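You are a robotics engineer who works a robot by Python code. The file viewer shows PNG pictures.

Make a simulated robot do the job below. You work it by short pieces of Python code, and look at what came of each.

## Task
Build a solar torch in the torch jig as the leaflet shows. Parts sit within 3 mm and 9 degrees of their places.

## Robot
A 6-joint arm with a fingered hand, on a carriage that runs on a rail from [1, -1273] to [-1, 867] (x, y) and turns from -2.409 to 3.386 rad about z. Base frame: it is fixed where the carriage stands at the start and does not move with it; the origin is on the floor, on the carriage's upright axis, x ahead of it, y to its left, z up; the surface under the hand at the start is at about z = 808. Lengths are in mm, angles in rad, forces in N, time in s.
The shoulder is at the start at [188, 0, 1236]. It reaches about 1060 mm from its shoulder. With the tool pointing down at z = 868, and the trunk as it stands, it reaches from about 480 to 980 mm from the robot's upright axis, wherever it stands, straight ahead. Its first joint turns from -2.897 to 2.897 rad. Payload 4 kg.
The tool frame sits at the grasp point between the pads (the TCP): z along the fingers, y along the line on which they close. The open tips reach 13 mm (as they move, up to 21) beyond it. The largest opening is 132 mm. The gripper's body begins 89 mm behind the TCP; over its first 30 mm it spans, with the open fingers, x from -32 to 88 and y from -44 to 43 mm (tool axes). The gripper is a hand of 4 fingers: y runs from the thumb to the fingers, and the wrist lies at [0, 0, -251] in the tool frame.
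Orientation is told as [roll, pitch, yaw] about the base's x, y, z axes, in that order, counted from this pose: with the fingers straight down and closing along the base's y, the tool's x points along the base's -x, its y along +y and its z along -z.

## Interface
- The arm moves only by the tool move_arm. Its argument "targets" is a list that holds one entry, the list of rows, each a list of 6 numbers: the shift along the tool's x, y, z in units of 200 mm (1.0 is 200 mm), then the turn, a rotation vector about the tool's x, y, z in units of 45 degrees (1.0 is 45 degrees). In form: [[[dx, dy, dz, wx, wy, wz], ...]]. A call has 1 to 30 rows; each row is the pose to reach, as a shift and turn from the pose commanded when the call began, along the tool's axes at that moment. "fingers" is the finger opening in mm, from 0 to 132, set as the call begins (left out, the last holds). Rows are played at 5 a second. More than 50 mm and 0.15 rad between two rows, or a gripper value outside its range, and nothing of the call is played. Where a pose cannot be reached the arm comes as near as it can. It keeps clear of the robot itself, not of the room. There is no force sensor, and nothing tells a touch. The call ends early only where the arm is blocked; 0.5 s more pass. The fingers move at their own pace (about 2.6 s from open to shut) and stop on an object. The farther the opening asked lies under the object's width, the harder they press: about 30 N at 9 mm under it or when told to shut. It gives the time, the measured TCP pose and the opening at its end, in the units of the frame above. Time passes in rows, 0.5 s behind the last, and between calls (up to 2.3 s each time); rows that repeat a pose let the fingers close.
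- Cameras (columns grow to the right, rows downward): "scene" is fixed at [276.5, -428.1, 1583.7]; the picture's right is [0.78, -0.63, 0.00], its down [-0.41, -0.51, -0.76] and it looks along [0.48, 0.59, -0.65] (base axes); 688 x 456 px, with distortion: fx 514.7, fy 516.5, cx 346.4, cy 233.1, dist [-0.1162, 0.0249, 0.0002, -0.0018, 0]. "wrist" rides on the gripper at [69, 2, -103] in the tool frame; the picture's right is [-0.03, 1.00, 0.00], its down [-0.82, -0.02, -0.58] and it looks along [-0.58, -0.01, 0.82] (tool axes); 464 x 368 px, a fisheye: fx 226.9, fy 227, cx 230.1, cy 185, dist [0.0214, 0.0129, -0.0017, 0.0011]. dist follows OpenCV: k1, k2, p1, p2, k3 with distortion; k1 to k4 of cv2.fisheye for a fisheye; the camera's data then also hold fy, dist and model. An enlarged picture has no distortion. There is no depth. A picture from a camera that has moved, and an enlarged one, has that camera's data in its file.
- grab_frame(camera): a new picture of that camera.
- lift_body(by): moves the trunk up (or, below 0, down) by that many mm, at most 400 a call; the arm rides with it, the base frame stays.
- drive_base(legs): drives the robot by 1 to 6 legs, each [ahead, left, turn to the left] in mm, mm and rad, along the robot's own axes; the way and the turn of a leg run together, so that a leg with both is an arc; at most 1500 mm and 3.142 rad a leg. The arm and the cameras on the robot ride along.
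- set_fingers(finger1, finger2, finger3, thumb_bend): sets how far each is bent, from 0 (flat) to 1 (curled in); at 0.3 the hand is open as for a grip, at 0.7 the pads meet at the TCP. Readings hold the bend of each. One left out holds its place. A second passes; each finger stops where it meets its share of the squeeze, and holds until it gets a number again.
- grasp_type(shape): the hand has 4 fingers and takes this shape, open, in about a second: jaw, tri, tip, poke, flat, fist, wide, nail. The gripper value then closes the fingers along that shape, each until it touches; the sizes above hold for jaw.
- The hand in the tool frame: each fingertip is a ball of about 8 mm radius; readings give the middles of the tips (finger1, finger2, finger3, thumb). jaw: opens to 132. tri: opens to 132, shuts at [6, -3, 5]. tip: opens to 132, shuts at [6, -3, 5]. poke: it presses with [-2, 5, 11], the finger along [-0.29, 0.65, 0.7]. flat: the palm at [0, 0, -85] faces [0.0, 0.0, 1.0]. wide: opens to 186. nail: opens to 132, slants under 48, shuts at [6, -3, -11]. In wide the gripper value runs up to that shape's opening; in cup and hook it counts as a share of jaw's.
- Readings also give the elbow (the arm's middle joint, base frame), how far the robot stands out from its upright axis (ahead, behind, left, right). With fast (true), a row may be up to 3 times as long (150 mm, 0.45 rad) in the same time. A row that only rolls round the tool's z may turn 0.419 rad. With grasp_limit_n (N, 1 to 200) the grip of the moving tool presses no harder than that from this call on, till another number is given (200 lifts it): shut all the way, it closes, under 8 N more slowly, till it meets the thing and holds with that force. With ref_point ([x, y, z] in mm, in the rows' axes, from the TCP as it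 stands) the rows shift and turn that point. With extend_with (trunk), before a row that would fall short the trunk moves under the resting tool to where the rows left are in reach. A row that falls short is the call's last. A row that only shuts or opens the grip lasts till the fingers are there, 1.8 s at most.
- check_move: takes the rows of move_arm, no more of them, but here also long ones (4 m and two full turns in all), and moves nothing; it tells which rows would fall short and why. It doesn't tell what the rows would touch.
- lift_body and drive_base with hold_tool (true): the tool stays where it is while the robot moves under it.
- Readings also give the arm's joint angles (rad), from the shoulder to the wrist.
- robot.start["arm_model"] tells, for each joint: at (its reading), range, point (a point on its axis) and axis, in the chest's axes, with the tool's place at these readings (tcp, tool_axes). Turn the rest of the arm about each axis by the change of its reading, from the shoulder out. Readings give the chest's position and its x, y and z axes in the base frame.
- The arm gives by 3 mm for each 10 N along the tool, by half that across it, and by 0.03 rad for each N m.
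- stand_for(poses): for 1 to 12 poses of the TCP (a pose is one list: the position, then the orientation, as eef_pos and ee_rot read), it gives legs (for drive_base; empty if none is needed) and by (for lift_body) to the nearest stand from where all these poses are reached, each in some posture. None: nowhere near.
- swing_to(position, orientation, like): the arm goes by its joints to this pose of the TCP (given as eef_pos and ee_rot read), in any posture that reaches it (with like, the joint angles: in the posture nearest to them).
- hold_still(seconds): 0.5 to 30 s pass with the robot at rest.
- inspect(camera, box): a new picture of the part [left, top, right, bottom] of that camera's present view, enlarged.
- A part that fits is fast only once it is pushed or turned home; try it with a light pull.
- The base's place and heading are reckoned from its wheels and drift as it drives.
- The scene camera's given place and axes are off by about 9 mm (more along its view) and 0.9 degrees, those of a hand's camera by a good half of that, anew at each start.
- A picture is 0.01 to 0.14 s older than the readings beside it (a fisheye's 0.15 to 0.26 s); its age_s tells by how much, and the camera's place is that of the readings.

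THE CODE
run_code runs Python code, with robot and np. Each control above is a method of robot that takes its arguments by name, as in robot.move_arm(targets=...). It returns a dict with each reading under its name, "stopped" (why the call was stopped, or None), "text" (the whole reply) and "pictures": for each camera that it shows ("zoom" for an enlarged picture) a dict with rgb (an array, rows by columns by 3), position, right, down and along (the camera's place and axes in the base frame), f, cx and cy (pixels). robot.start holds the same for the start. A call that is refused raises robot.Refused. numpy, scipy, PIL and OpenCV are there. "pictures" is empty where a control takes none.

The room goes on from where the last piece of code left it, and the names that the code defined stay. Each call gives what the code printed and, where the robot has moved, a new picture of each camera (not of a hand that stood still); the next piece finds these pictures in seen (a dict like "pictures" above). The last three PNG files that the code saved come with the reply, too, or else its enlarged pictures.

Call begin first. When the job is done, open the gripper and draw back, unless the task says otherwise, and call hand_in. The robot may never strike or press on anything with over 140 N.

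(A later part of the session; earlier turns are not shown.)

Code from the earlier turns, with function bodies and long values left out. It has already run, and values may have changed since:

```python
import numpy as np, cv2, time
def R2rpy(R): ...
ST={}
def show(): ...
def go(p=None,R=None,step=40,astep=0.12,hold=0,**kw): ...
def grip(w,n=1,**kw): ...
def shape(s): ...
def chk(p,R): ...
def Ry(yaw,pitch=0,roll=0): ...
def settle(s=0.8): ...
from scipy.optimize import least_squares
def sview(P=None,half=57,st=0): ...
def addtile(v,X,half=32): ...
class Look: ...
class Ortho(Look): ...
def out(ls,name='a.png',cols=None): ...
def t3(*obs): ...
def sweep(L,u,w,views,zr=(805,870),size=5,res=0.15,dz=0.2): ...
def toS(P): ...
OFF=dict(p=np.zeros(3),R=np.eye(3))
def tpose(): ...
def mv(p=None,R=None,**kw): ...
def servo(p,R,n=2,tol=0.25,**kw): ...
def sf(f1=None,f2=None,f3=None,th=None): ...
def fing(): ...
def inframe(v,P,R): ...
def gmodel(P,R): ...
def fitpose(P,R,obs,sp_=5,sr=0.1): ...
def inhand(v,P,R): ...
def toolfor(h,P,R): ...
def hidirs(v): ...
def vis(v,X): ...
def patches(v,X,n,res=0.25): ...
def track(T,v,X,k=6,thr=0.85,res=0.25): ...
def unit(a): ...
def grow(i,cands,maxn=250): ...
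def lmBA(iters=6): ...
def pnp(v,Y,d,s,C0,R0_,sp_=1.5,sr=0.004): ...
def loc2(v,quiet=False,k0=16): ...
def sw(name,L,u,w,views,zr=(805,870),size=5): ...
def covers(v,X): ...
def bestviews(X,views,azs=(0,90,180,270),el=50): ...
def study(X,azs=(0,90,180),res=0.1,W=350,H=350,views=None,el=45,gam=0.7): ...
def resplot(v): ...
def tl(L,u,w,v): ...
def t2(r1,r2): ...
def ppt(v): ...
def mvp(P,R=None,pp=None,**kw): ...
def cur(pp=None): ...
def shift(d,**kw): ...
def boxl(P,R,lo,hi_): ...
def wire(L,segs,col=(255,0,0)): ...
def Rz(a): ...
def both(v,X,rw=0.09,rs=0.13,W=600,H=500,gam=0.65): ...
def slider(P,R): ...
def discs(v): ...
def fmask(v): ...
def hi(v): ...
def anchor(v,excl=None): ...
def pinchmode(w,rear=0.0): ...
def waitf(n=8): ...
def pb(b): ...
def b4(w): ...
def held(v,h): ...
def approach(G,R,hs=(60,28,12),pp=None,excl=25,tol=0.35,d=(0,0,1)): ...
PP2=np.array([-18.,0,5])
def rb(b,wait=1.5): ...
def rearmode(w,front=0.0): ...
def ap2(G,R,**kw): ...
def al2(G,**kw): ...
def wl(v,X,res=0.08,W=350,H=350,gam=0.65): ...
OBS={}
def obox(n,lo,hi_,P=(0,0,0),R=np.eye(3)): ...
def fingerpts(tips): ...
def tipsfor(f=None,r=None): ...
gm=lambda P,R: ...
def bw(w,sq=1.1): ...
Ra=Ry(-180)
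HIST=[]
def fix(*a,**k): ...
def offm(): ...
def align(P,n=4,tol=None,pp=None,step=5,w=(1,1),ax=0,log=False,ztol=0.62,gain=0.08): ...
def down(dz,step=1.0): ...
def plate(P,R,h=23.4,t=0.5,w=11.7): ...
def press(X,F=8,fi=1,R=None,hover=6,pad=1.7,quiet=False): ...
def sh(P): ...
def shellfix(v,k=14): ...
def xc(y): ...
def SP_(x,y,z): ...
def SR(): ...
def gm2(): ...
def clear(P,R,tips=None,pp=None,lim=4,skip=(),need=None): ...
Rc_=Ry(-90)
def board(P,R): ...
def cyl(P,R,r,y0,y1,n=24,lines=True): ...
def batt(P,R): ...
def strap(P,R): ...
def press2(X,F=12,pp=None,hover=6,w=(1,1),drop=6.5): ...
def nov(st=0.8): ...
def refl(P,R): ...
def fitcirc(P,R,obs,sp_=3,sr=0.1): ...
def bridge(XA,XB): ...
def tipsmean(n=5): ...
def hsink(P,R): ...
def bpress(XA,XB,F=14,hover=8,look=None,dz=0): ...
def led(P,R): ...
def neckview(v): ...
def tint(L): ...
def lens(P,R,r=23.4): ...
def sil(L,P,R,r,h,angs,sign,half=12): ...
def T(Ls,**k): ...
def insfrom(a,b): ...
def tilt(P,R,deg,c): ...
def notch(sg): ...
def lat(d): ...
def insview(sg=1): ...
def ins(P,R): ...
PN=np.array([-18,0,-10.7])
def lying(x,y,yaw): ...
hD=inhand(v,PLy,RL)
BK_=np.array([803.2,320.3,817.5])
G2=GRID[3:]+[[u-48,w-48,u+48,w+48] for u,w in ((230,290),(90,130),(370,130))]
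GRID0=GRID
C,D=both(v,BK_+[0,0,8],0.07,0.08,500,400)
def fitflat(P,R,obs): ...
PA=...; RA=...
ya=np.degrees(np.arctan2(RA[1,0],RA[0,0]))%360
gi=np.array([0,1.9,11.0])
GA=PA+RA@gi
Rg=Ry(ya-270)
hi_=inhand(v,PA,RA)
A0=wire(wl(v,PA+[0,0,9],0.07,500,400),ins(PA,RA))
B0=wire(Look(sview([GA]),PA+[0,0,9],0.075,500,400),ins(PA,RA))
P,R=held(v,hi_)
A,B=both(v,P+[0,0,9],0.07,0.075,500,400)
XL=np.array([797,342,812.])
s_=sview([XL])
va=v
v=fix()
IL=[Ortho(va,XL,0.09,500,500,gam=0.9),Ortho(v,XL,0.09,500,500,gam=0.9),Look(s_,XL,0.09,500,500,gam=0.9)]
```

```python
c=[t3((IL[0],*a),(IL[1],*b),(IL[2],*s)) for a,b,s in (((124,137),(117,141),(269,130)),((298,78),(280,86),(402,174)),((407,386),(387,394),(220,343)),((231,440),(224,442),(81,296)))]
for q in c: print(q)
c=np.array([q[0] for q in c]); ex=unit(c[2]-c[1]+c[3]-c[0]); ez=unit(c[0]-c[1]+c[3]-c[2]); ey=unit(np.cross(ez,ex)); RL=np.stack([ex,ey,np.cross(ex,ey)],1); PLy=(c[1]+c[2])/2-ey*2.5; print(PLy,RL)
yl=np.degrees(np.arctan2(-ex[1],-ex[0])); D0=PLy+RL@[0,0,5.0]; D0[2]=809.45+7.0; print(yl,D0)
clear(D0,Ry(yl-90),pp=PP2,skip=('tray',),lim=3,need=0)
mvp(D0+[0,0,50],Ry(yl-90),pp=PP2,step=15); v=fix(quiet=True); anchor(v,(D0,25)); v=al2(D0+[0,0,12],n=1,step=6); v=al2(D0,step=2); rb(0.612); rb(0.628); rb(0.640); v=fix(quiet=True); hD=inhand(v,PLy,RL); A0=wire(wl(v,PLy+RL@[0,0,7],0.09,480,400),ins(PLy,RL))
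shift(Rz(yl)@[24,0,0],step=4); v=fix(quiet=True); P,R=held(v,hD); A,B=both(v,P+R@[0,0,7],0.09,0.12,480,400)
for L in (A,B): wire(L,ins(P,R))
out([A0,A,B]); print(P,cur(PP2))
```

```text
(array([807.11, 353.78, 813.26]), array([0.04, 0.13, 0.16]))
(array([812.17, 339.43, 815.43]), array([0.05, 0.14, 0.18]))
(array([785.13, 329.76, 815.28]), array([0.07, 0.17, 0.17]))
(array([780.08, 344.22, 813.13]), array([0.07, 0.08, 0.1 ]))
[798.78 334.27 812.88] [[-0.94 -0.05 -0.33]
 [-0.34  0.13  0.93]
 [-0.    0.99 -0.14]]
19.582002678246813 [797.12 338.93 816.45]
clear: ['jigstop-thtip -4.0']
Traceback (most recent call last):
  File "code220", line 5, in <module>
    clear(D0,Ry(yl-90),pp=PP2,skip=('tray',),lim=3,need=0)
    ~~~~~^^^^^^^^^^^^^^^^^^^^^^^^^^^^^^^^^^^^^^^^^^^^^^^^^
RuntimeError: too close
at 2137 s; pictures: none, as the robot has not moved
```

```python
sf(None,None,None,0.18); waitf(); sf(None,None,None,0.18); settle(1.5); fing()
clear(D0,Ry(yl-90),pp=PP2,skip=('tray',),lim=5,need=1)
mvp(D0+[0,0,50],Ry(yl-90),pp=PP2,step=15); v=fix(quiet=True); anchor(v,(D0,25)); clear(D0,Ry(yl-90),pp=PP2,skip=('tray',),lim=5,need=1)
v=al2(D0+[0,0,12],n=1,step=6); v=al2(D0,step=2); rb(0.612); rb(0.628); rb(0.640); v=fix(quiet=True); hD=inhand(v,PLy,RL); A0=wire(wl(v,PLy+RL@[0,0,7],0.09,480,400),ins(PLy,RL))
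shift(Rz(yl)@[24,0,0],step=4); v=fix(quiet=True); P,R=held(v,hD); A,B=both(v,P+R@[0,0,7],0.09,0.12,480,400)
for L in (A,B): wire(L,ins(P,R))
out([A0,A,B]); print(P,cur(PP2))
```

```text
tips [[18.1, 102.9, -12.8], [-18.1, 28.0, 5.1], [-17.5, -27.8, 4.7], [17.6, -87.2, -1.0]] bend [0.0, 0.58, 0.58, 0.29] open 175.4
clear: ['table-f2tip 5.0', 'jigplate-thtip 3.0']
clear: ['table-f2tip 5.0', 'jigplate-thtip 3.0']
align n 39 err [-0.48 -0.23  0.58] rpy [  0.18   0.12 -70.67]
align n 30 err [-0.38  0.05 -0.39] rpy [  0.14   0.07 -70.7 ]
tips [[18.1, 102.9, -12.8], [-18.2, 22.8, 4.8], [-19.1, -22.4, 4.8], [17.6, -87.2, -1.0]] bend [0.0, 0.61, 0.61, 0.3] open 175.1
tips [[18.1, 102.9, -12.8], [-17.9, 20.9, 5.6], [-17.8, -21.2, 4.9], [17.6, -87.2, -1.0]] bend [0.0, 0.62, 0.62, 0.3] open 175.2
tips [[18.1, 102.9, -12.8], [-18.4, 18.5, 6.8], [-17.4, -19.1, 6.6], [17.6, -87.2, -1.0]] bend [0.0, 0.63, 0.63, 0.3] open 175.2
[820.   341.66 813.4 ] [818.11 346.38 817.45]
at 2162 s; pictures: scene, wrist, a.png
```

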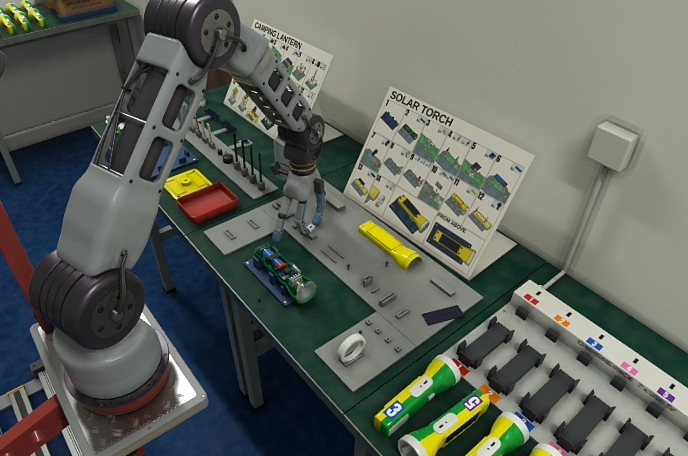

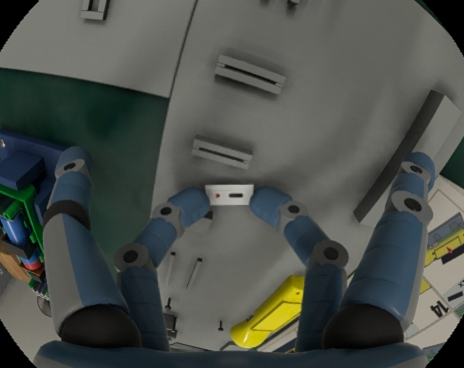

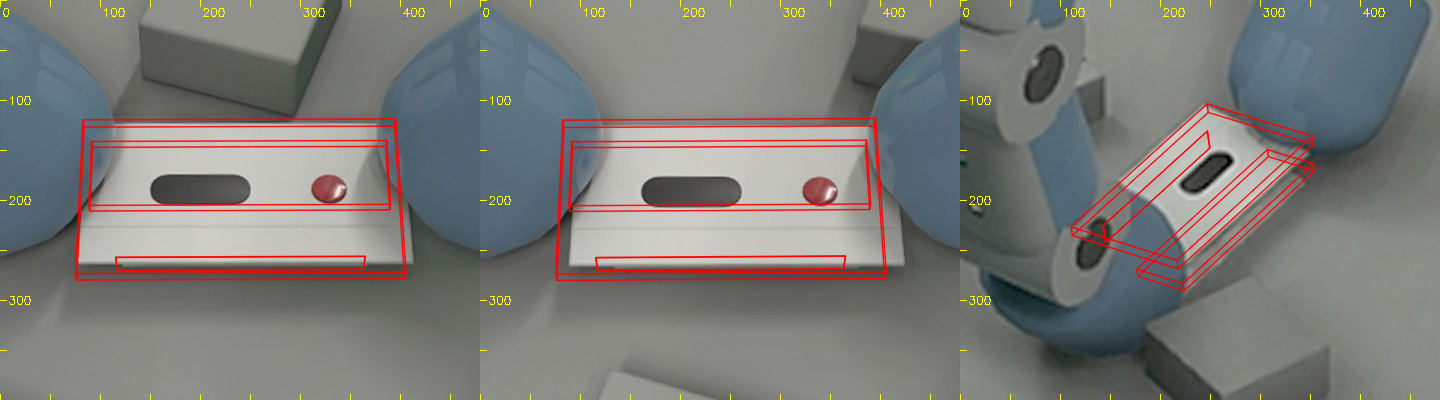

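```python
z=cur(PP2)[2]-0.3; mvp([832,347,z],Ry(-90),pp=PP2,step=2,astep=0.05); mvp([853,346,z],pp=PP2,step=4); v=fix(quiet=True); P,R=held(v,hD); rb(0.59); shift([0,0,40],step=8)
shape('nail'); waitf(); mv([850,347,870],Ra); grip(26,8); waitf(); fing()
v=fix(); XL=P+R@[0,0,7]; addtile(v,XL,40); s_=sview([XL]); IL=[Ortho(v,XL,0.08,550,500,gam=0.9),Look(s_,XL,0.08,550,500,gam=0.9)]
PLy=P.copy(); PLy[2]=812.88; RL=R
for L in IL: wire(L,ins(PLy,RL))
out(IL); print(PLy)
```

```text
tips [[18.1, 102.9, -12.8], [-17.7, 23.8, 5.8], [-17.4, -23.8, 6.1], [17.6, -87.2, -1.0]] bend [0.0, 0.6, 0.6, 0.3] open 175.2
tips [[18.4, 20.4, -11.2], [-17.8, 21.5, -10.6], [-17.9, -20.5, -11.0], [17.3, -21.4, -10.9]] bend [0.68, 0.67, 0.68, 0.52] open 25.2
loc 22/71 med 0.00059 sd 0.07 tool [851.2  347.52 868.56] [   0.04    0.09 -179.91] -cmd [-3.09  0.05 -1.83]
[852.8  341.44 812.88]
at 2181 s; pictures: scene, wrist, a.png
```

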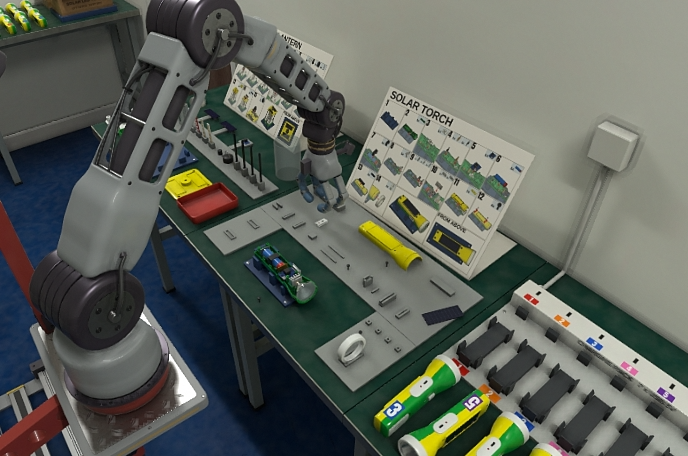

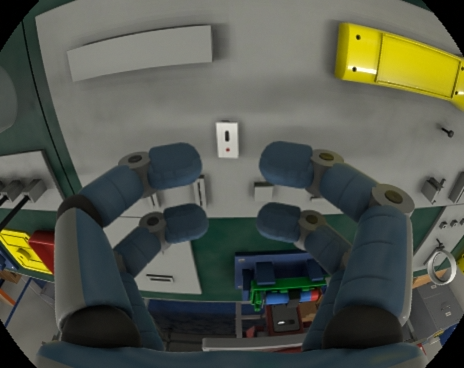

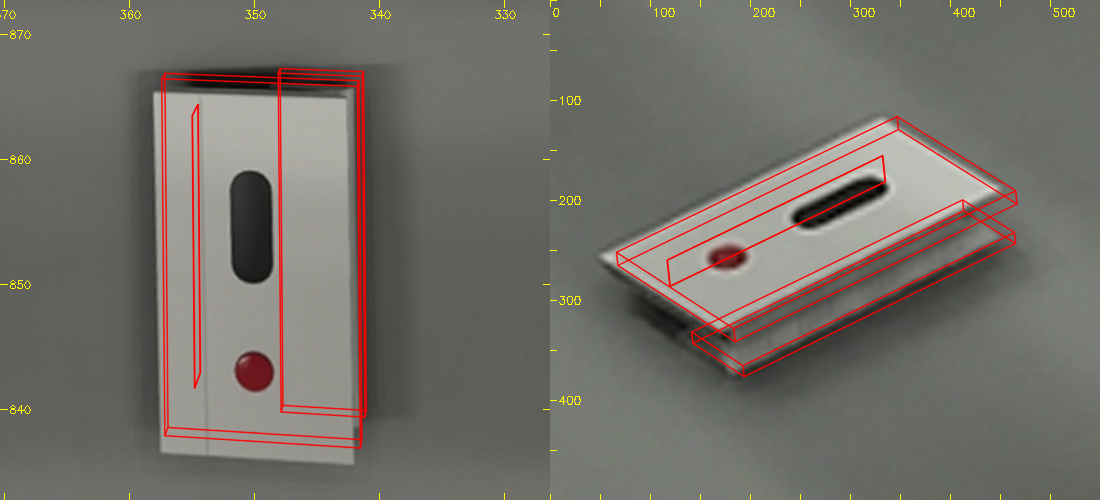

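```python
PLy=PLy+[-1.2,0.75,0]; RL=Rz(0.7)@RL; GL=PLy+RL@[0,0,7.6]; GL[2]=809.45+4.5; Rg=Ry(-179.3)
anchor(v,(GL,25)); v=approach(GL,Rg,hs=(22,10),pp=PN); v=align(GL+[0,0,3.5],pp=PN,n=2,step=2)
o=dict(OFF); n=len(HIST); c0=ST['cp'].copy()
for k in range(7):
    go(ST['cp']+[0,0,-1],step=1); v=fix(quiet=True); g=v['tp'][2]-v['cp'][2]-o['p'][2]; print(v['ninl'],cur(PN)-[0,0,809.45],'give %.2f'%g)
    if g>0.8: break
fing(); A,B=both(v,GL,0.08,0.1,600,450)
for L in (A,B): wire(L,ins(PLy,RL))
out([A,B])
```

```text
WEAK FIX
align n 20 err [-0.3  -0.32 -0.38] rpy [   0.24    0.07 -179.47]
align n 15 err [-0.42 -0.45  0.11] rpy [   0.21    0.09 -179.44]
18 [851.02 349.28   8.11] give 1.00
tips [[18.4, 20.4, -11.2], [-17.8, 21.5, -10.6], [-17.9, -20.5, -11.0], [17.3, -21.4, -10.9]] bend [0.68, 0.67, 0.68, 0.52] open 25.4
at 2190 s; pictures: scene, wrist, a.png
```

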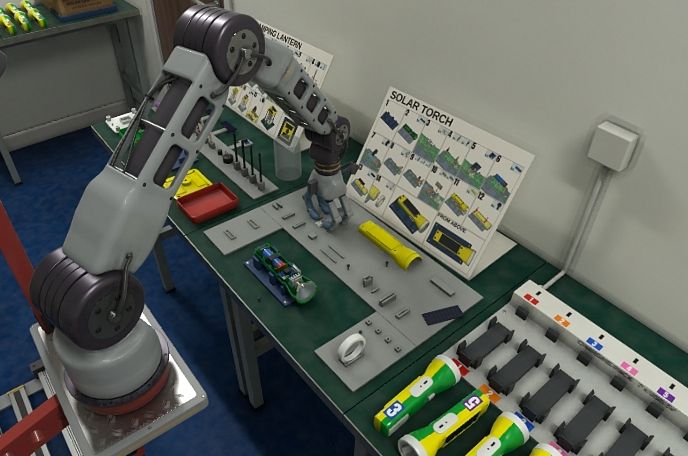

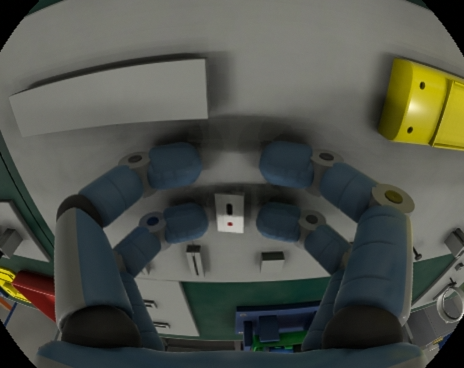

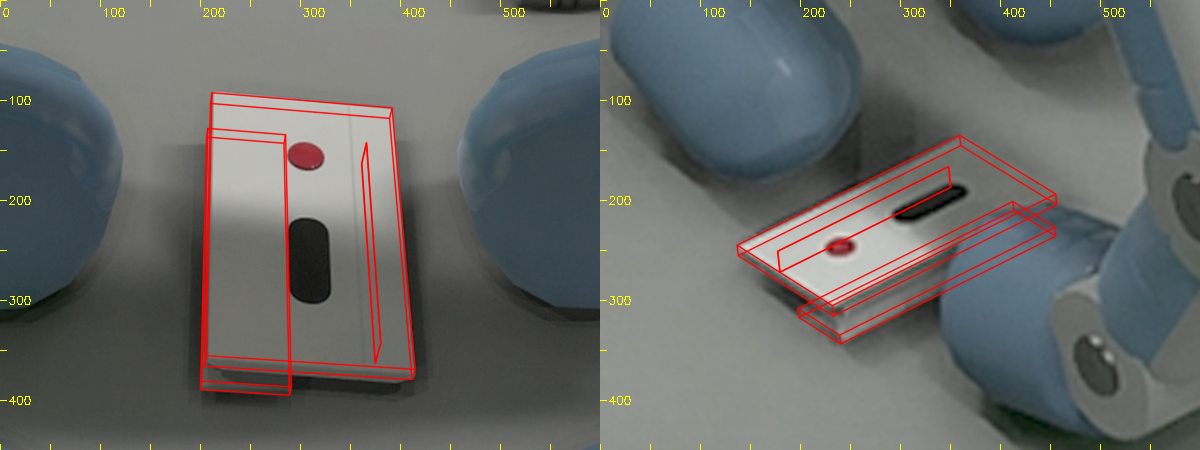

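```python
zs=[]
for k in range(7):
    go(ST['cp']+[0,0,-1],step=1); v=fix(quiet=True); g=v['tp'][2]-v['cp'][2]-o['p'][2]; print(v['ninl'],cur(PN)-[0,0,809.45],'give %.2f'%g, ST['r']['fingertips'][1:3]); zs.append(cur(PN)[2])
    if len(zs)>1 and zs[-2]-zs[-1]<0.4: break
fing(); A,B=both(v,GL,0.08,0.1,600,450)
for L in (A,B): wire(L,ins(PLy,RL))
out([A,B])
```

```text
15 [851.01 349.28   7.14] give 1.02 [[-17.8, 21.5, -10.6], [-17.9, -20.5, -11.0]]
13 [851.89 349.86   5.79] give 0.68 [[-17.8, 21.5, -10.6], [-17.9, -20.5, -11.0]]
12 [851.34 349.13   5.23] give 1.15 [[-17.8, 21.5, -10.6], [-17.9, -20.5, -11.0]]
13 [851.36 349.     5.21] give 2.10 [[-17.8, 21.5, -10.6], [-17.9, -20.5, -11.0]]
tips [[18.4, 20.4, -11.2], [-17.8, 21.5, -10.6], [-17.9, -20.5, -11.0], [17.3, -21.4, -10.9]] bend [0.68, 0.67, 0.67, 0.52] open 26.3
at 2195 s; pictures: scene, wrist, a.png
```

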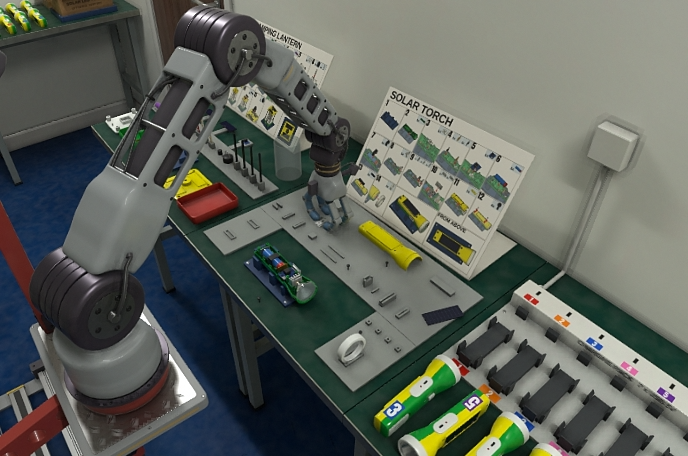

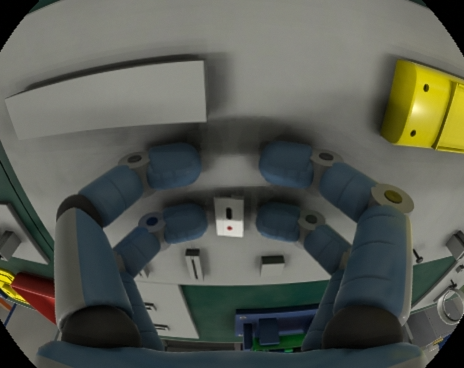

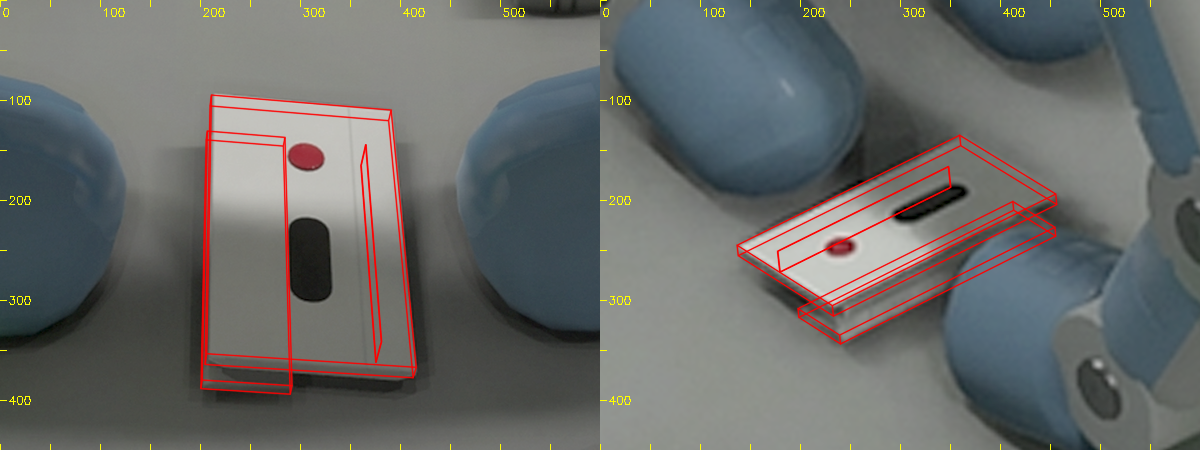

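```python
grip(0,10,grasp_limit_n=5); settle(0.6); v=fix(quiet=True); fing(); hL=inhand(v,PLy,RL); A0,B0=both(v,GL,0.08,0.1,600,400)
for L in (A0,B0): wire(L,ins(PLy,RL))
OFF.update(o); del HIST[n:]; go(ST['cp']+[0,0,9],step=9); v=fix(quiet=True); P,R=held(v,hL); A,B=both(v,P+R@[0,0,7.6],0.08,0.1,600,400)
for L in (A,B): wire(L,ins(P,R))
out([A0,B0,A,B],cols=2); fing(); print(P-PLy)
```

```text
tips [[17.7, 4.7, -11.2], [-18.6, 11.3, -13.6], [-18.5, -11.0, -13.1], [18.1, -6.6, -11.1]] bend [0.76, 0.74, 0.74, 0.86] open 2.8
tips [[17.7, 4.7, -11.2], [-18.0, 9.6, -11.8], [-17.7, -9.3, -11.5], [18.1, -6.6, -11.1]] bend [0.76, 0.74, 0.74, 0.85] open 1.3
[ 0.08 -0.12  7.83]
at 2202 s; pictures: scene, wrist, a.png
```

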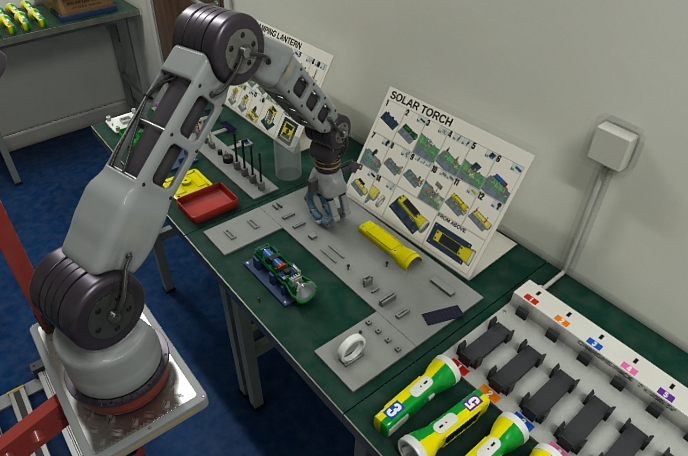

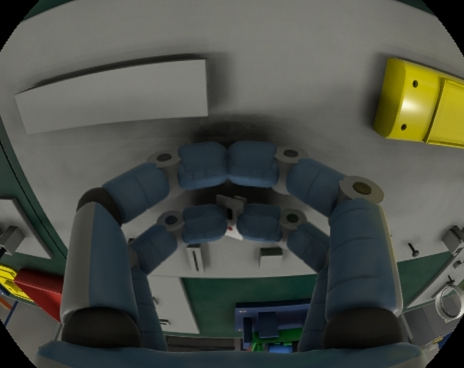

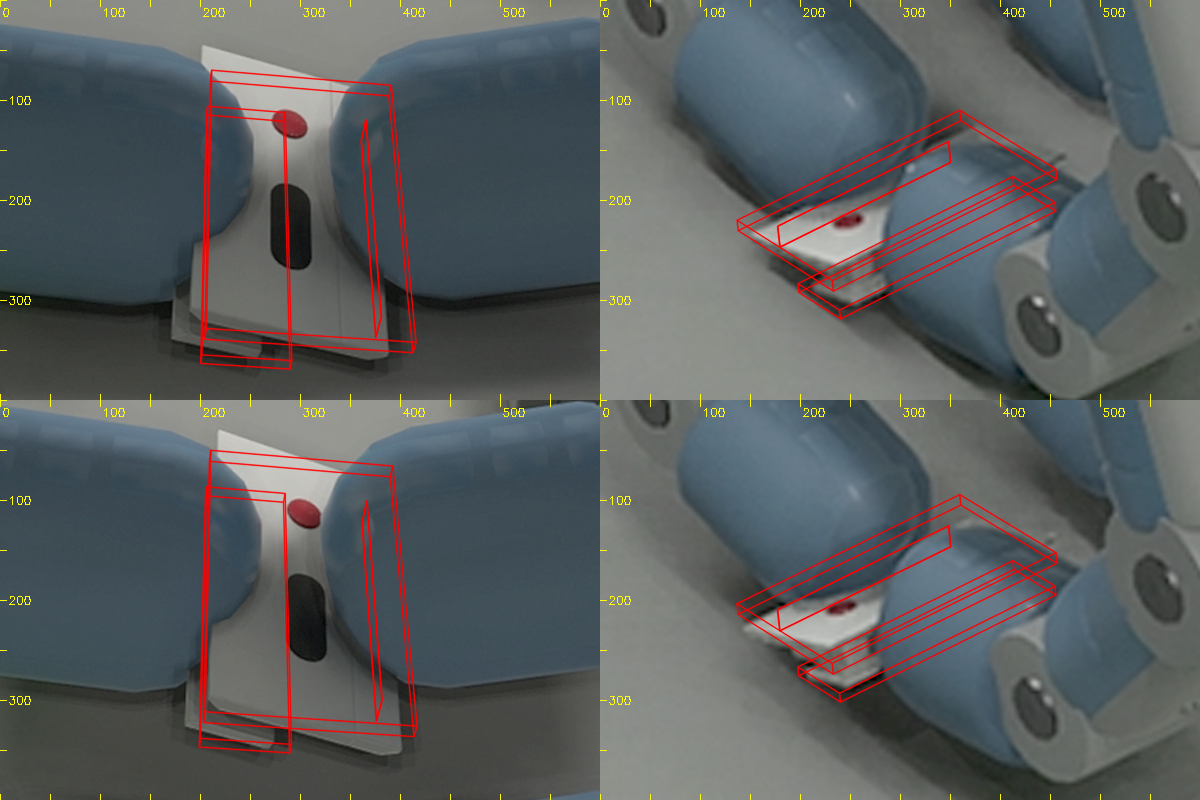

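```python
shift([0,0,16],step=8); c=cur(PN); print(c)
for yw in (-135,-90,-45,0): clear(c,Ry(yw),tipsfor(10,10),PN+[0,0,16],lim=3)
mvp(c,Ry(-90),pp=PN,astep=0.1); mvp(c,Ry(0),pp=PN,astep=0.1); mvp(BK_+[0,0,18],Ry(0),pp=PN,step=10); v=fix(); anchor(v,(BK_,25)); v=align(BK_+[0,0,12],pp=PN,n=2,step=3)
P,R=held(v,hL); A,B=both(v,P+R@[0,0,7.6],0.08,0.1,600,450)
for L in (A,B): wire(L,ins(P,R)); wire(L,boxl(BK_,np.eye(3),(-7.9,-7.9,-8),(7.9,7.9,0)),(0,255,255))
out([A,B]); fing()
```

```text
[851.49 349.03 838.08]
clear: ok
clear: ok
clear: ok
clear: ok
loc 52/145 med 0.00076 sd 0.04 tool [786.43 320.29 824.64] [-0.05  0.23 -0.03] -cmd [-2.5  -0.07 -1.89]
align n 60 err [-0.19 -0.22  0.27] rpy [-0.04  0.17 -0.03]
tips [[17.7, 4.7, -11.2], [-18.0, 9.6, -11.8], [-17.7, -9.3, -11.5], [18.1, -6.6, -11.1]] bend [0.76, 0.74, 0.74, 0.85] open 1.3
at 2214 s; pictures: scene, wrist, a.png
```

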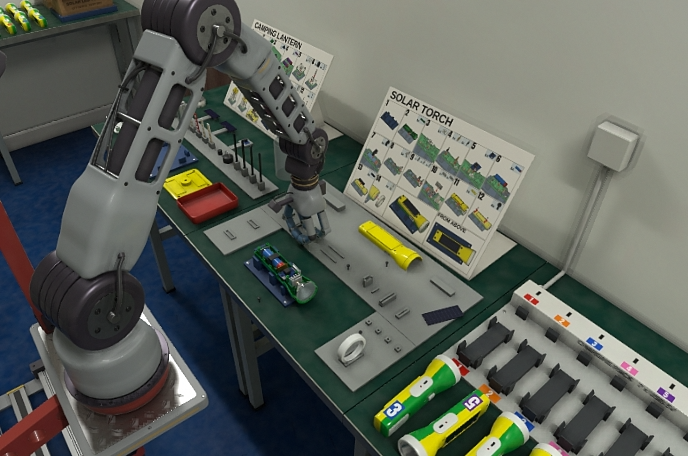

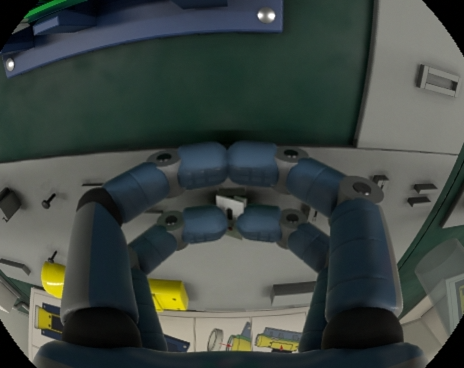

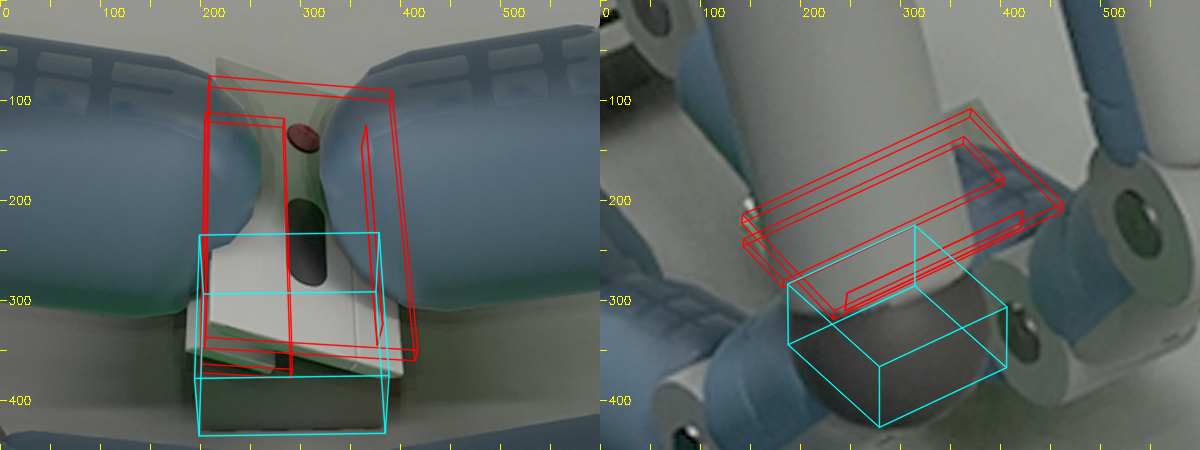

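```python
v=align(BK_+[0,-0.7,6.6],pp=PN,n=2,step=1.5); grip(14,5); grip(28,5); shift([0,0,45],step=8)
shape('jaw'); mvp(BK_+[0,0,60],Rc_,pp=PP2); v=fix(); XL=BK_+[0,0,3]; addtile(v,XL,36); s_=sview([XL])
IL=[Ortho(v,XL,0.08,550,500,gam=0.9),Look(s_,XL,0.08,550,500,gam=0.9)]; out(IL)
```

```text
align n 37 err [-0.14  0.44  0.22] rpy [-0.05  0.26 -0.04]
loc 92/314 med 0.00029 sd 0.04 tool [802.46 338.61 881.51] [  0.02   0.06 -90.02] -cmd [-3.22  0.16 -2.07]
at 2226 s; pictures: scene, wrist, a.png
```

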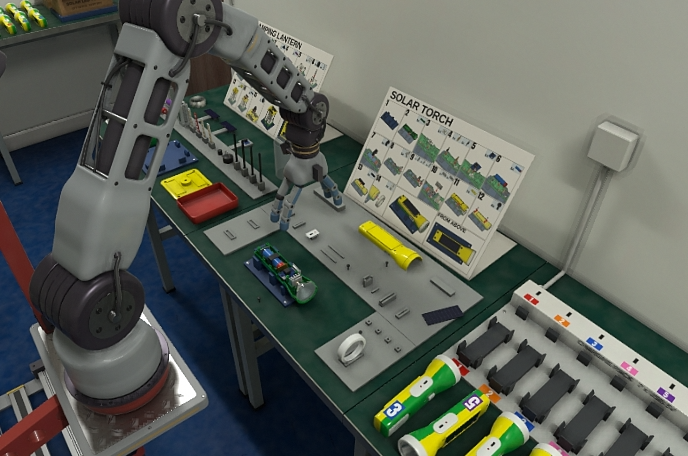

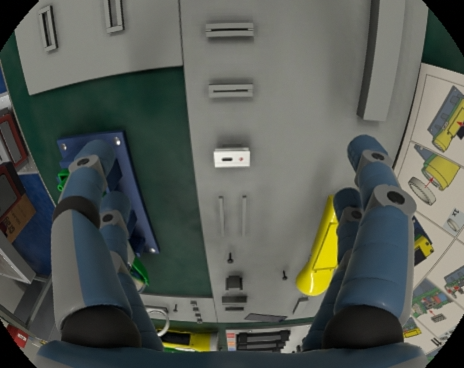

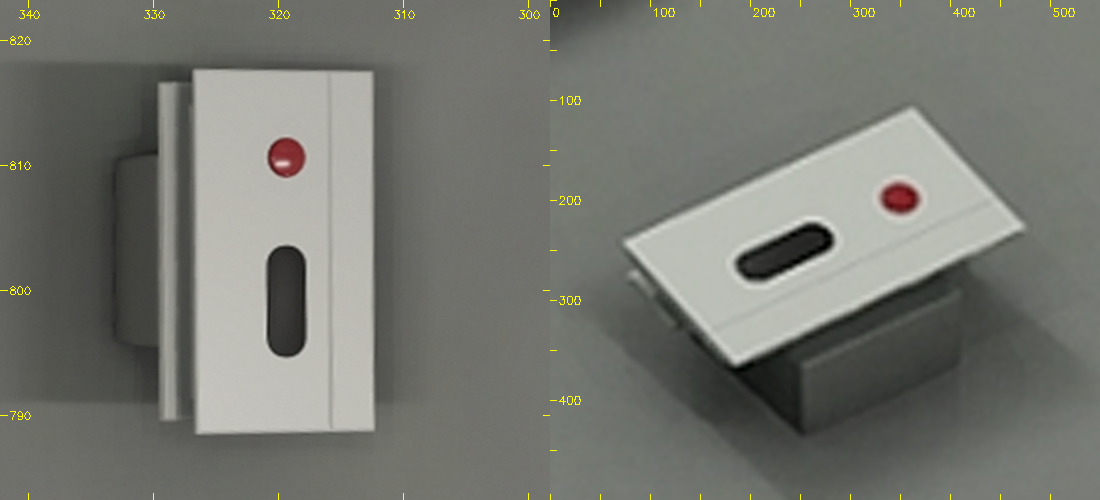

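```python
c=[t3((IL[0],*a),(IL[1],*s)) for a,s in (((373,71),(475,227)),((193,69),(362,105)),((196,433),(73,243)),((375,430),(186,366)))]
for q in c: print(q)
c=np.array([q[0] for q in c]); ex=unit(c[1]-c[2]+c[0]-c[3]); ez=unit(c[0]-c[1]+c[3]-c[2]); ey=unit(np.cross(ez,ex)); RL=np.stack([ex,ey,np.cross(ex,ey)],1); PLy=(c[1]+c[2])/2-ey*2.5; print(PLy,RL)
ya=np.degrees(np.arctan2(ex[1],ex[0])); Rg=Ry(ya-90,66); GL=PLy+RL@[0,-0.6,3.0]
grip(40,8); sf(0.5,None,None,0.5); rb(0.585); waitf(); fing()
print(chk(GL-Rg@PP2,Rg).split('\n')[0])
for P_ in (GL+[0,0,70],GL+[0,0,30],GL): clear(P_,Rg,pp=PP2,lim=8,need=1)
mvp(GL+[0,0,70],Rg,pp=PP2,astep=0.08); GRID=G2+GRID0[:3]; v=fix(); anchor(v,(GL,25)); mvp(GL+[0,0,30],Rg,pp=PP2,step=10); v=fix(); anchor(v,(GL,25))
A,B=both(v,GL,0.09,0.1,600,450)
for L in (A,B): wire(L,ins(PLy,RL))
out([A,B]); show()
```

```text
(array([817.47, 312.7 , 821.01]), array([0.04, 0.04]))
(array([817.47, 328.18, 823.31]), array([0.09, 0.09]))
(array([788.79, 327.86, 823.09]), array([0.04, 0.04]))
(array([788.83, 312.43, 820.84]), array([0.05, 0.05]))
[803.14 328.38 820.73] [[ 1.   -0.01  0.01]
 [ 0.01 -0.15 -0.99]
 [ 0.01  0.99 -0.15]]
tips [[18.6, 41.4, 4.4], [-17.5, 28.1, 6.0], [-17.8, -27.4, 5.1], [17.7, -41.2, 4.8]] bend [0.5, 0.58, 0.58, 0.5] open 67.1
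tips [[18.6, 41.4, 4.4], [-17.5, 28.1, 6.0], [-17.8, -27.4, 5.1], [17.7, -41.2, 4.8]] bend [0.5, 0.58, 0.58, 0.5] open 67.1
every row is in reach
clear: ok
clear: ok
clear: ['tray-f2tip 2.2']
loc 23/86 med 0.00039 sd 0.23 tool [804.02 330.61 909.26] [  0.16  65.82 -89.36] -cmd [-2.35  2.52 -0.98]
loc 40/150 med 0.00058 sd 0.13 tool [802.09 329.05 867.96] [  0.48  65.94 -89.06] -cmd [-3.42  3.32 -1.19]
t 2240.6 pos [804.1, 326.7, 865.9] rot [0.002, 1.149, -1.562] open 67.1 cmd [805.5  325.73 869.15] [0.006, 1.154, -1.555] j [0.195, 0.81, 0.0, 1.937, 1.218, 1.258, -1.166]
at 2241 s; pictures: scene, wrist, a.png
```

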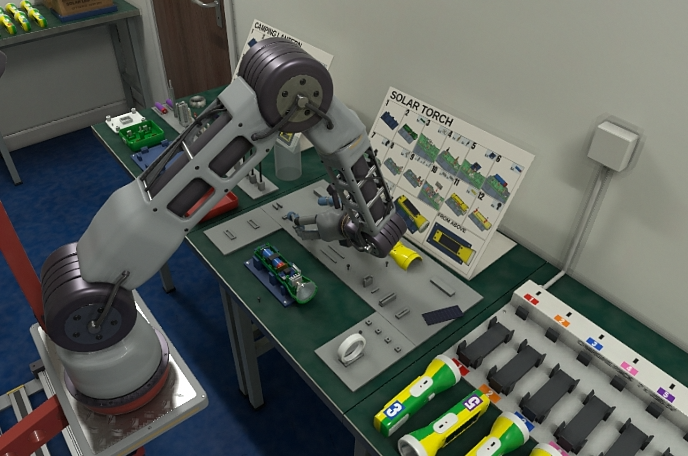

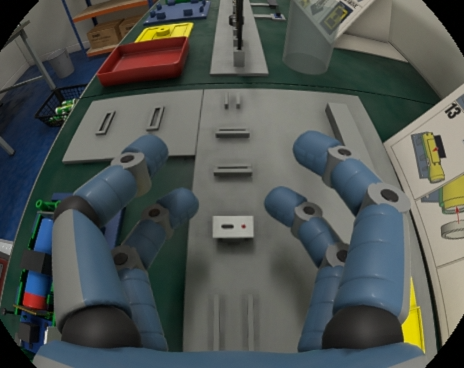

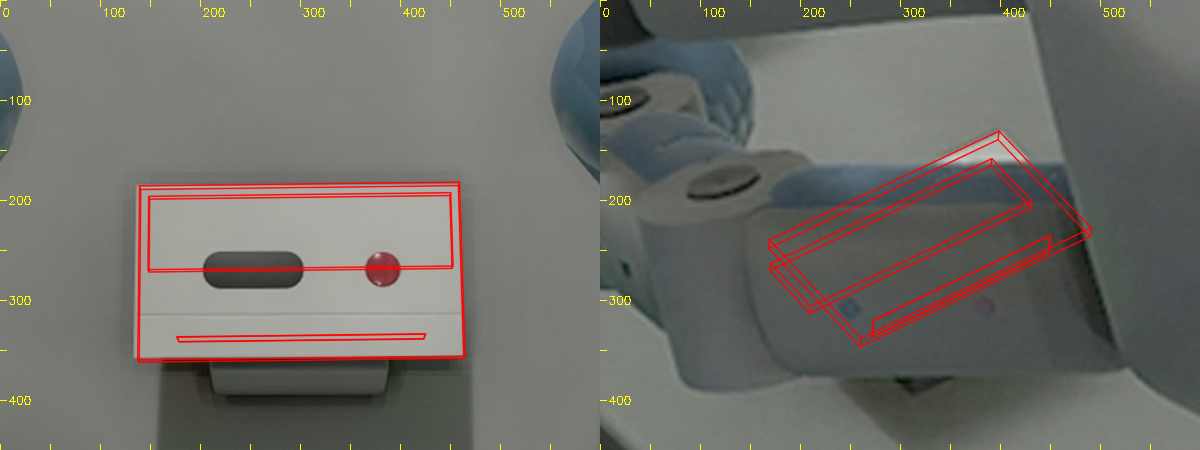

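```python
v=al2(GL+[0,0,13],n=1,step=5); anchor(v,(GL,25)); v=al2(GL,n=3,step=2.5); print(RL.T@(cur(PP2)-PLy)); ls=[]
for b in (0.612,0.628,0.640):
    rb(b); v=nov(0); ls.append(wire(wl(v,GL,0.085,450,380),ins(PLy,RL)))
v=fix(quiet=True); hL=inhand(v,PLy+RL@[0,0,-0.4],RL); shift([0,0,4],step=1); v=fix(quiet=True); P,R=held(v,hL); A,B=both(v,P+R@[0,0,6],0.07,0.1,600,450)
for L in (A,B): wire(L,ins(P,R))
out(ls); out([A,B],'b.png'); fing()
```

```text
align n 49 err [-0.14 -0.99  0.2 ] rpy [  0.39  65.84 -89.14]
align n 50 err [0.04 0.23 0.17] rpy [  0.22  65.82 -89.27]
[ 0.04 -0.47  2.75]
tips [[18.6, 41.4, 4.4], [-17.8, 22.7, 5.4], [-17.6, -22.9, 4.4], [17.7, -41.2, 4.8]] bend [0.5, 0.61, 0.61, 0.5] open 67.1
tips [[18.6, 41.4, 4.4], [-18.0, 20.5, 4.8], [-17.7, -20.7, 4.9], [17.7, -41.2, 4.8]] bend [0.5, 0.62, 0.62, 0.5] open 67.1
tips [[18.6, 41.4, 4.4], [-17.4, 21.1, 5.7], [-18.9, -20.5, 5.7], [17.7, -41.2, 4.8]] bend [0.5, 0.62, 0.62, 0.5] open 67.1
tips [[18.6, 41.4, 4.4], [-17.4, 21.1, 5.7], [-18.9, -20.5, 5.7], [17.7, -41.2, 4.8]] bend [0.5, 0.62, 0.62, 0.5] open 67.1
at 2256 s; pictures: scene, wrist, a.png, b.png
```

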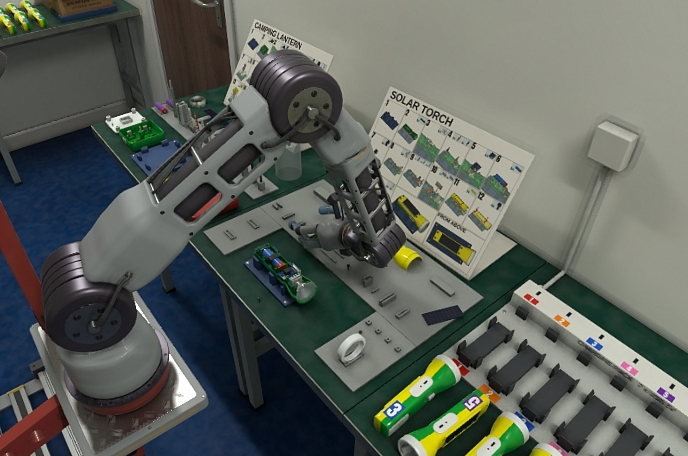

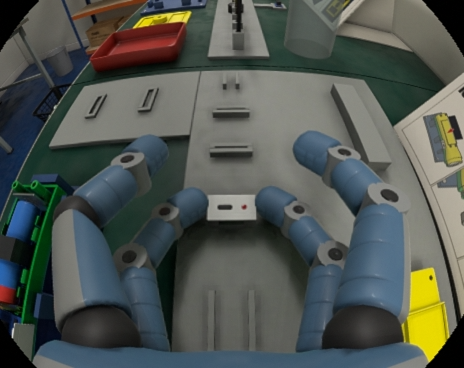

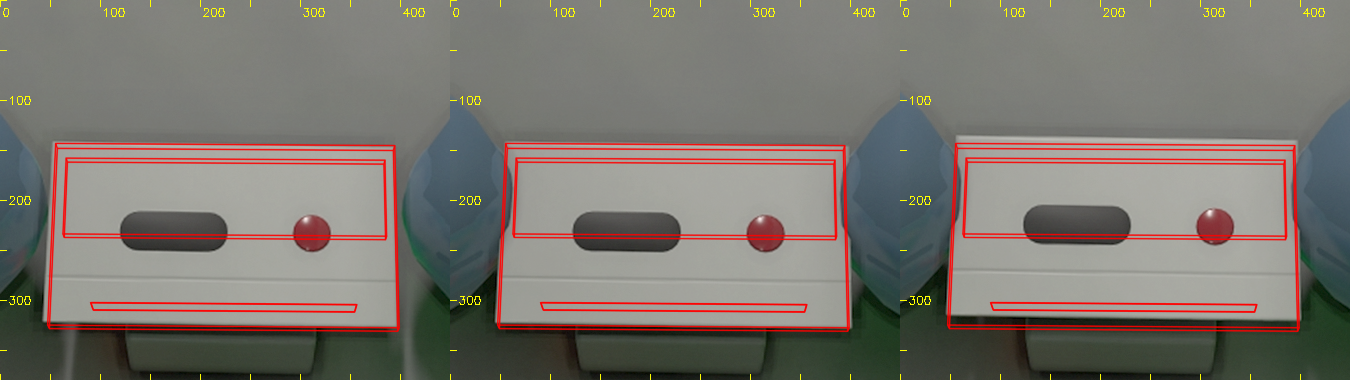

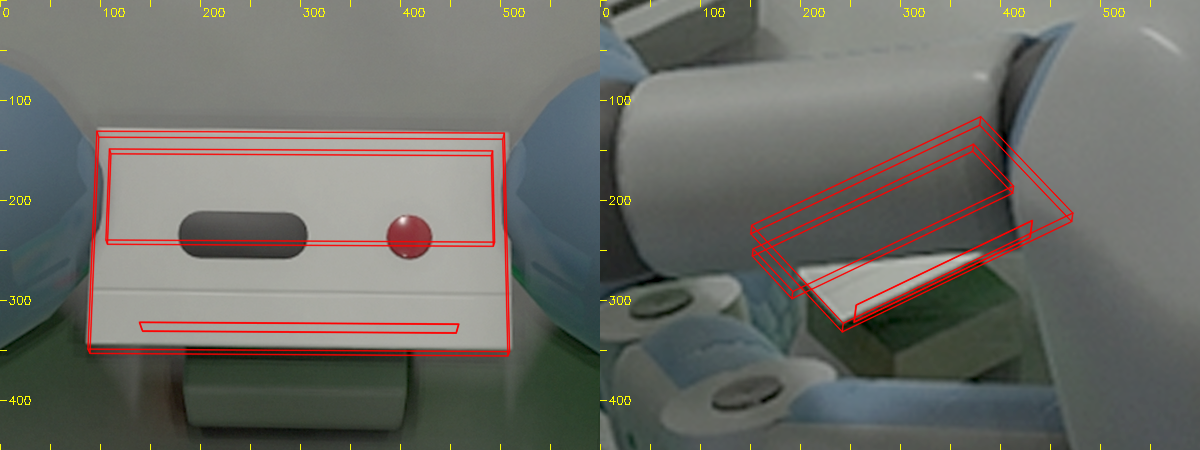

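```python
GRID=GRID0
shift([0,0,25],step=6); mvp([803,325,850],Ry(-90),pp=PP2,step=10,astep=0.07); clear(cur(PP2),Rc_,tipsfor(None,26),PP2,need=5)
for i in range(14):
    sf(0,None,None,0); settle(1.0)
    if ST['r']['fingertips'][0][1]>101 and ST['r']['fingertips'][3][1]<-101: break
fing(); v=fix(); P,R=held(v,hL); A,B=both(v,P+R@[0,0,6],0.07,0.08,600,450)
for L in (A,B): wire(L,ins(P,R))
out([A,B])
```

```text
clear: ok
tips [[17.8, 103.9, -14.4], [-17.4, 21.1, 5.7], [-18.9, -20.5, 5.7], [17.5, -102.3, -11.5]] bend [0.0, 0.62, 0.62, 0.17] open 191.2
loc 62/204 med 0.00039 sd 0.05 tool [803.47 340.32 853.66] [ -0.16   0.54 -89.77] -cmd [-2.79  0.01 -2.09]
at 2283 s; pictures: scene, wrist, a.png
```

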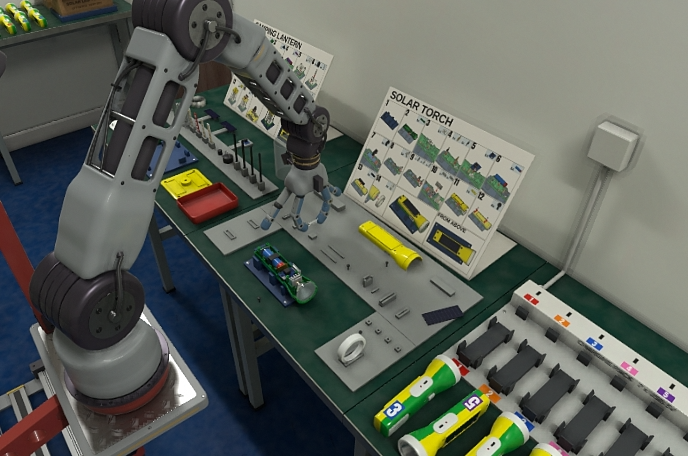

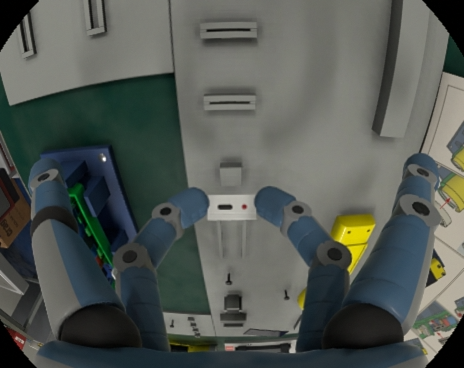

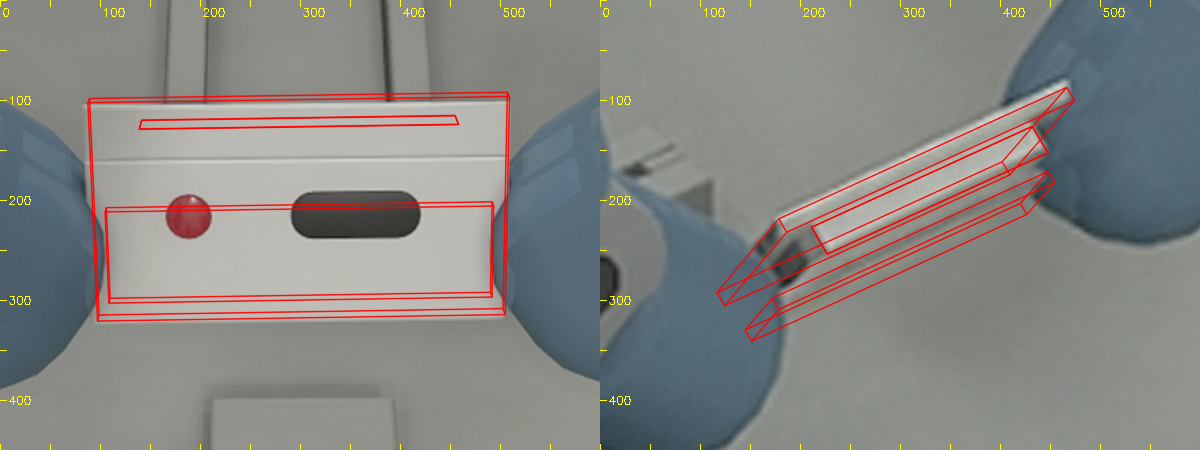

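```python
P1,R1=tilt(P,R,-2.0,np.array([0,0,4.5])); P1=P1+R1@[0.15,0.2,-0.2]; hL=inhand(v,P1,R1); ppL=hL[0]; p,Rt_=toolfor(hL,BK_,Rz(0)); print(np.degrees(R2rpy(Rt_)),R1.T@(cur(PP2)-P1))
clear(BK_,Rt_,pp=ppL,lim=5,need=-0.5)
mvp(BK_+[0,0,25],Rt_,pp=ppL,step=8,astep=0.06); v=fix(); v=align(BK_+[0,0,8],pp=ppL,n=1,step=4); v=align(BK_+[0,0,2],pp=ppL,n=2,step=2)
P,R=held(v,hL); A,B=both(v,P+R@[0,0,6],0.07,0.08,600,450)
for L in (A,B): wire(L,ins(P,R))
out([A,B])
```

```text
[  0.1  -30.56 -90.33] [-0.11 -0.64  3.32]
clear: ['tray-f1tip 2.0', 'longblk-f1tip -0.9', 'block-f3tip 4.8']
Traceback (most recent call last):
  File "code231", line 2, in <module>
    clear(BK_,Rt_,pp=ppL,lim=5,need=-0.5)
    ~~~~~^^^^^^^^^^^^^^^^^^^^^^^^^^^^^^^^
RuntimeError: too close
at 2283 s; pictures: none, as the robot has not moved
```

```python
p,Rt_=toolfor(hL,BK_,Rz(-8)); clear(BK_,Rt_,pp=ppL,lim=5,need=0.5)
mvp(BK_+[0,0,25],Rt_,pp=ppL,step=8,astep=0.06); v=fix(); v=align(BK_+[0,0,8],pp=ppL,n=1,step=4); v=align(BK_+[0,0,2],pp=ppL,n=2,step=2)
P,R=held(v,hL); A,B=both(v,P+R@[0,0,6],0.07,0.08,600,450)
for L in (A,B): wire(L,ins(P,R)); wire(L,boxl(BK_,np.eye(3),(-7.9,-7.9,-8),(7.9,7.9,0)),(0,255,255))
out([A,B])
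```

```text
clear: ['tray-f1tip 2.0', 'block-f3tip 4.8']
loc 10/46 med 0.00107 sd 0.32 tool [805.12 335.54 841.14] [ -0.03 -30.55 -98.57] -cmd [-3.28 -1.98 -1.93]
WEAK FIX
align n 6 err [-0.08  0.2   0.16] rpy [  0.69 -31.17 -98.54]
WEAK FIX
align n 7 err [-0.08  0.2   0.16] rpy [  0.71 -31.1  -98.58]
at 2290 s; pictures: scene, wrist, a.png
```

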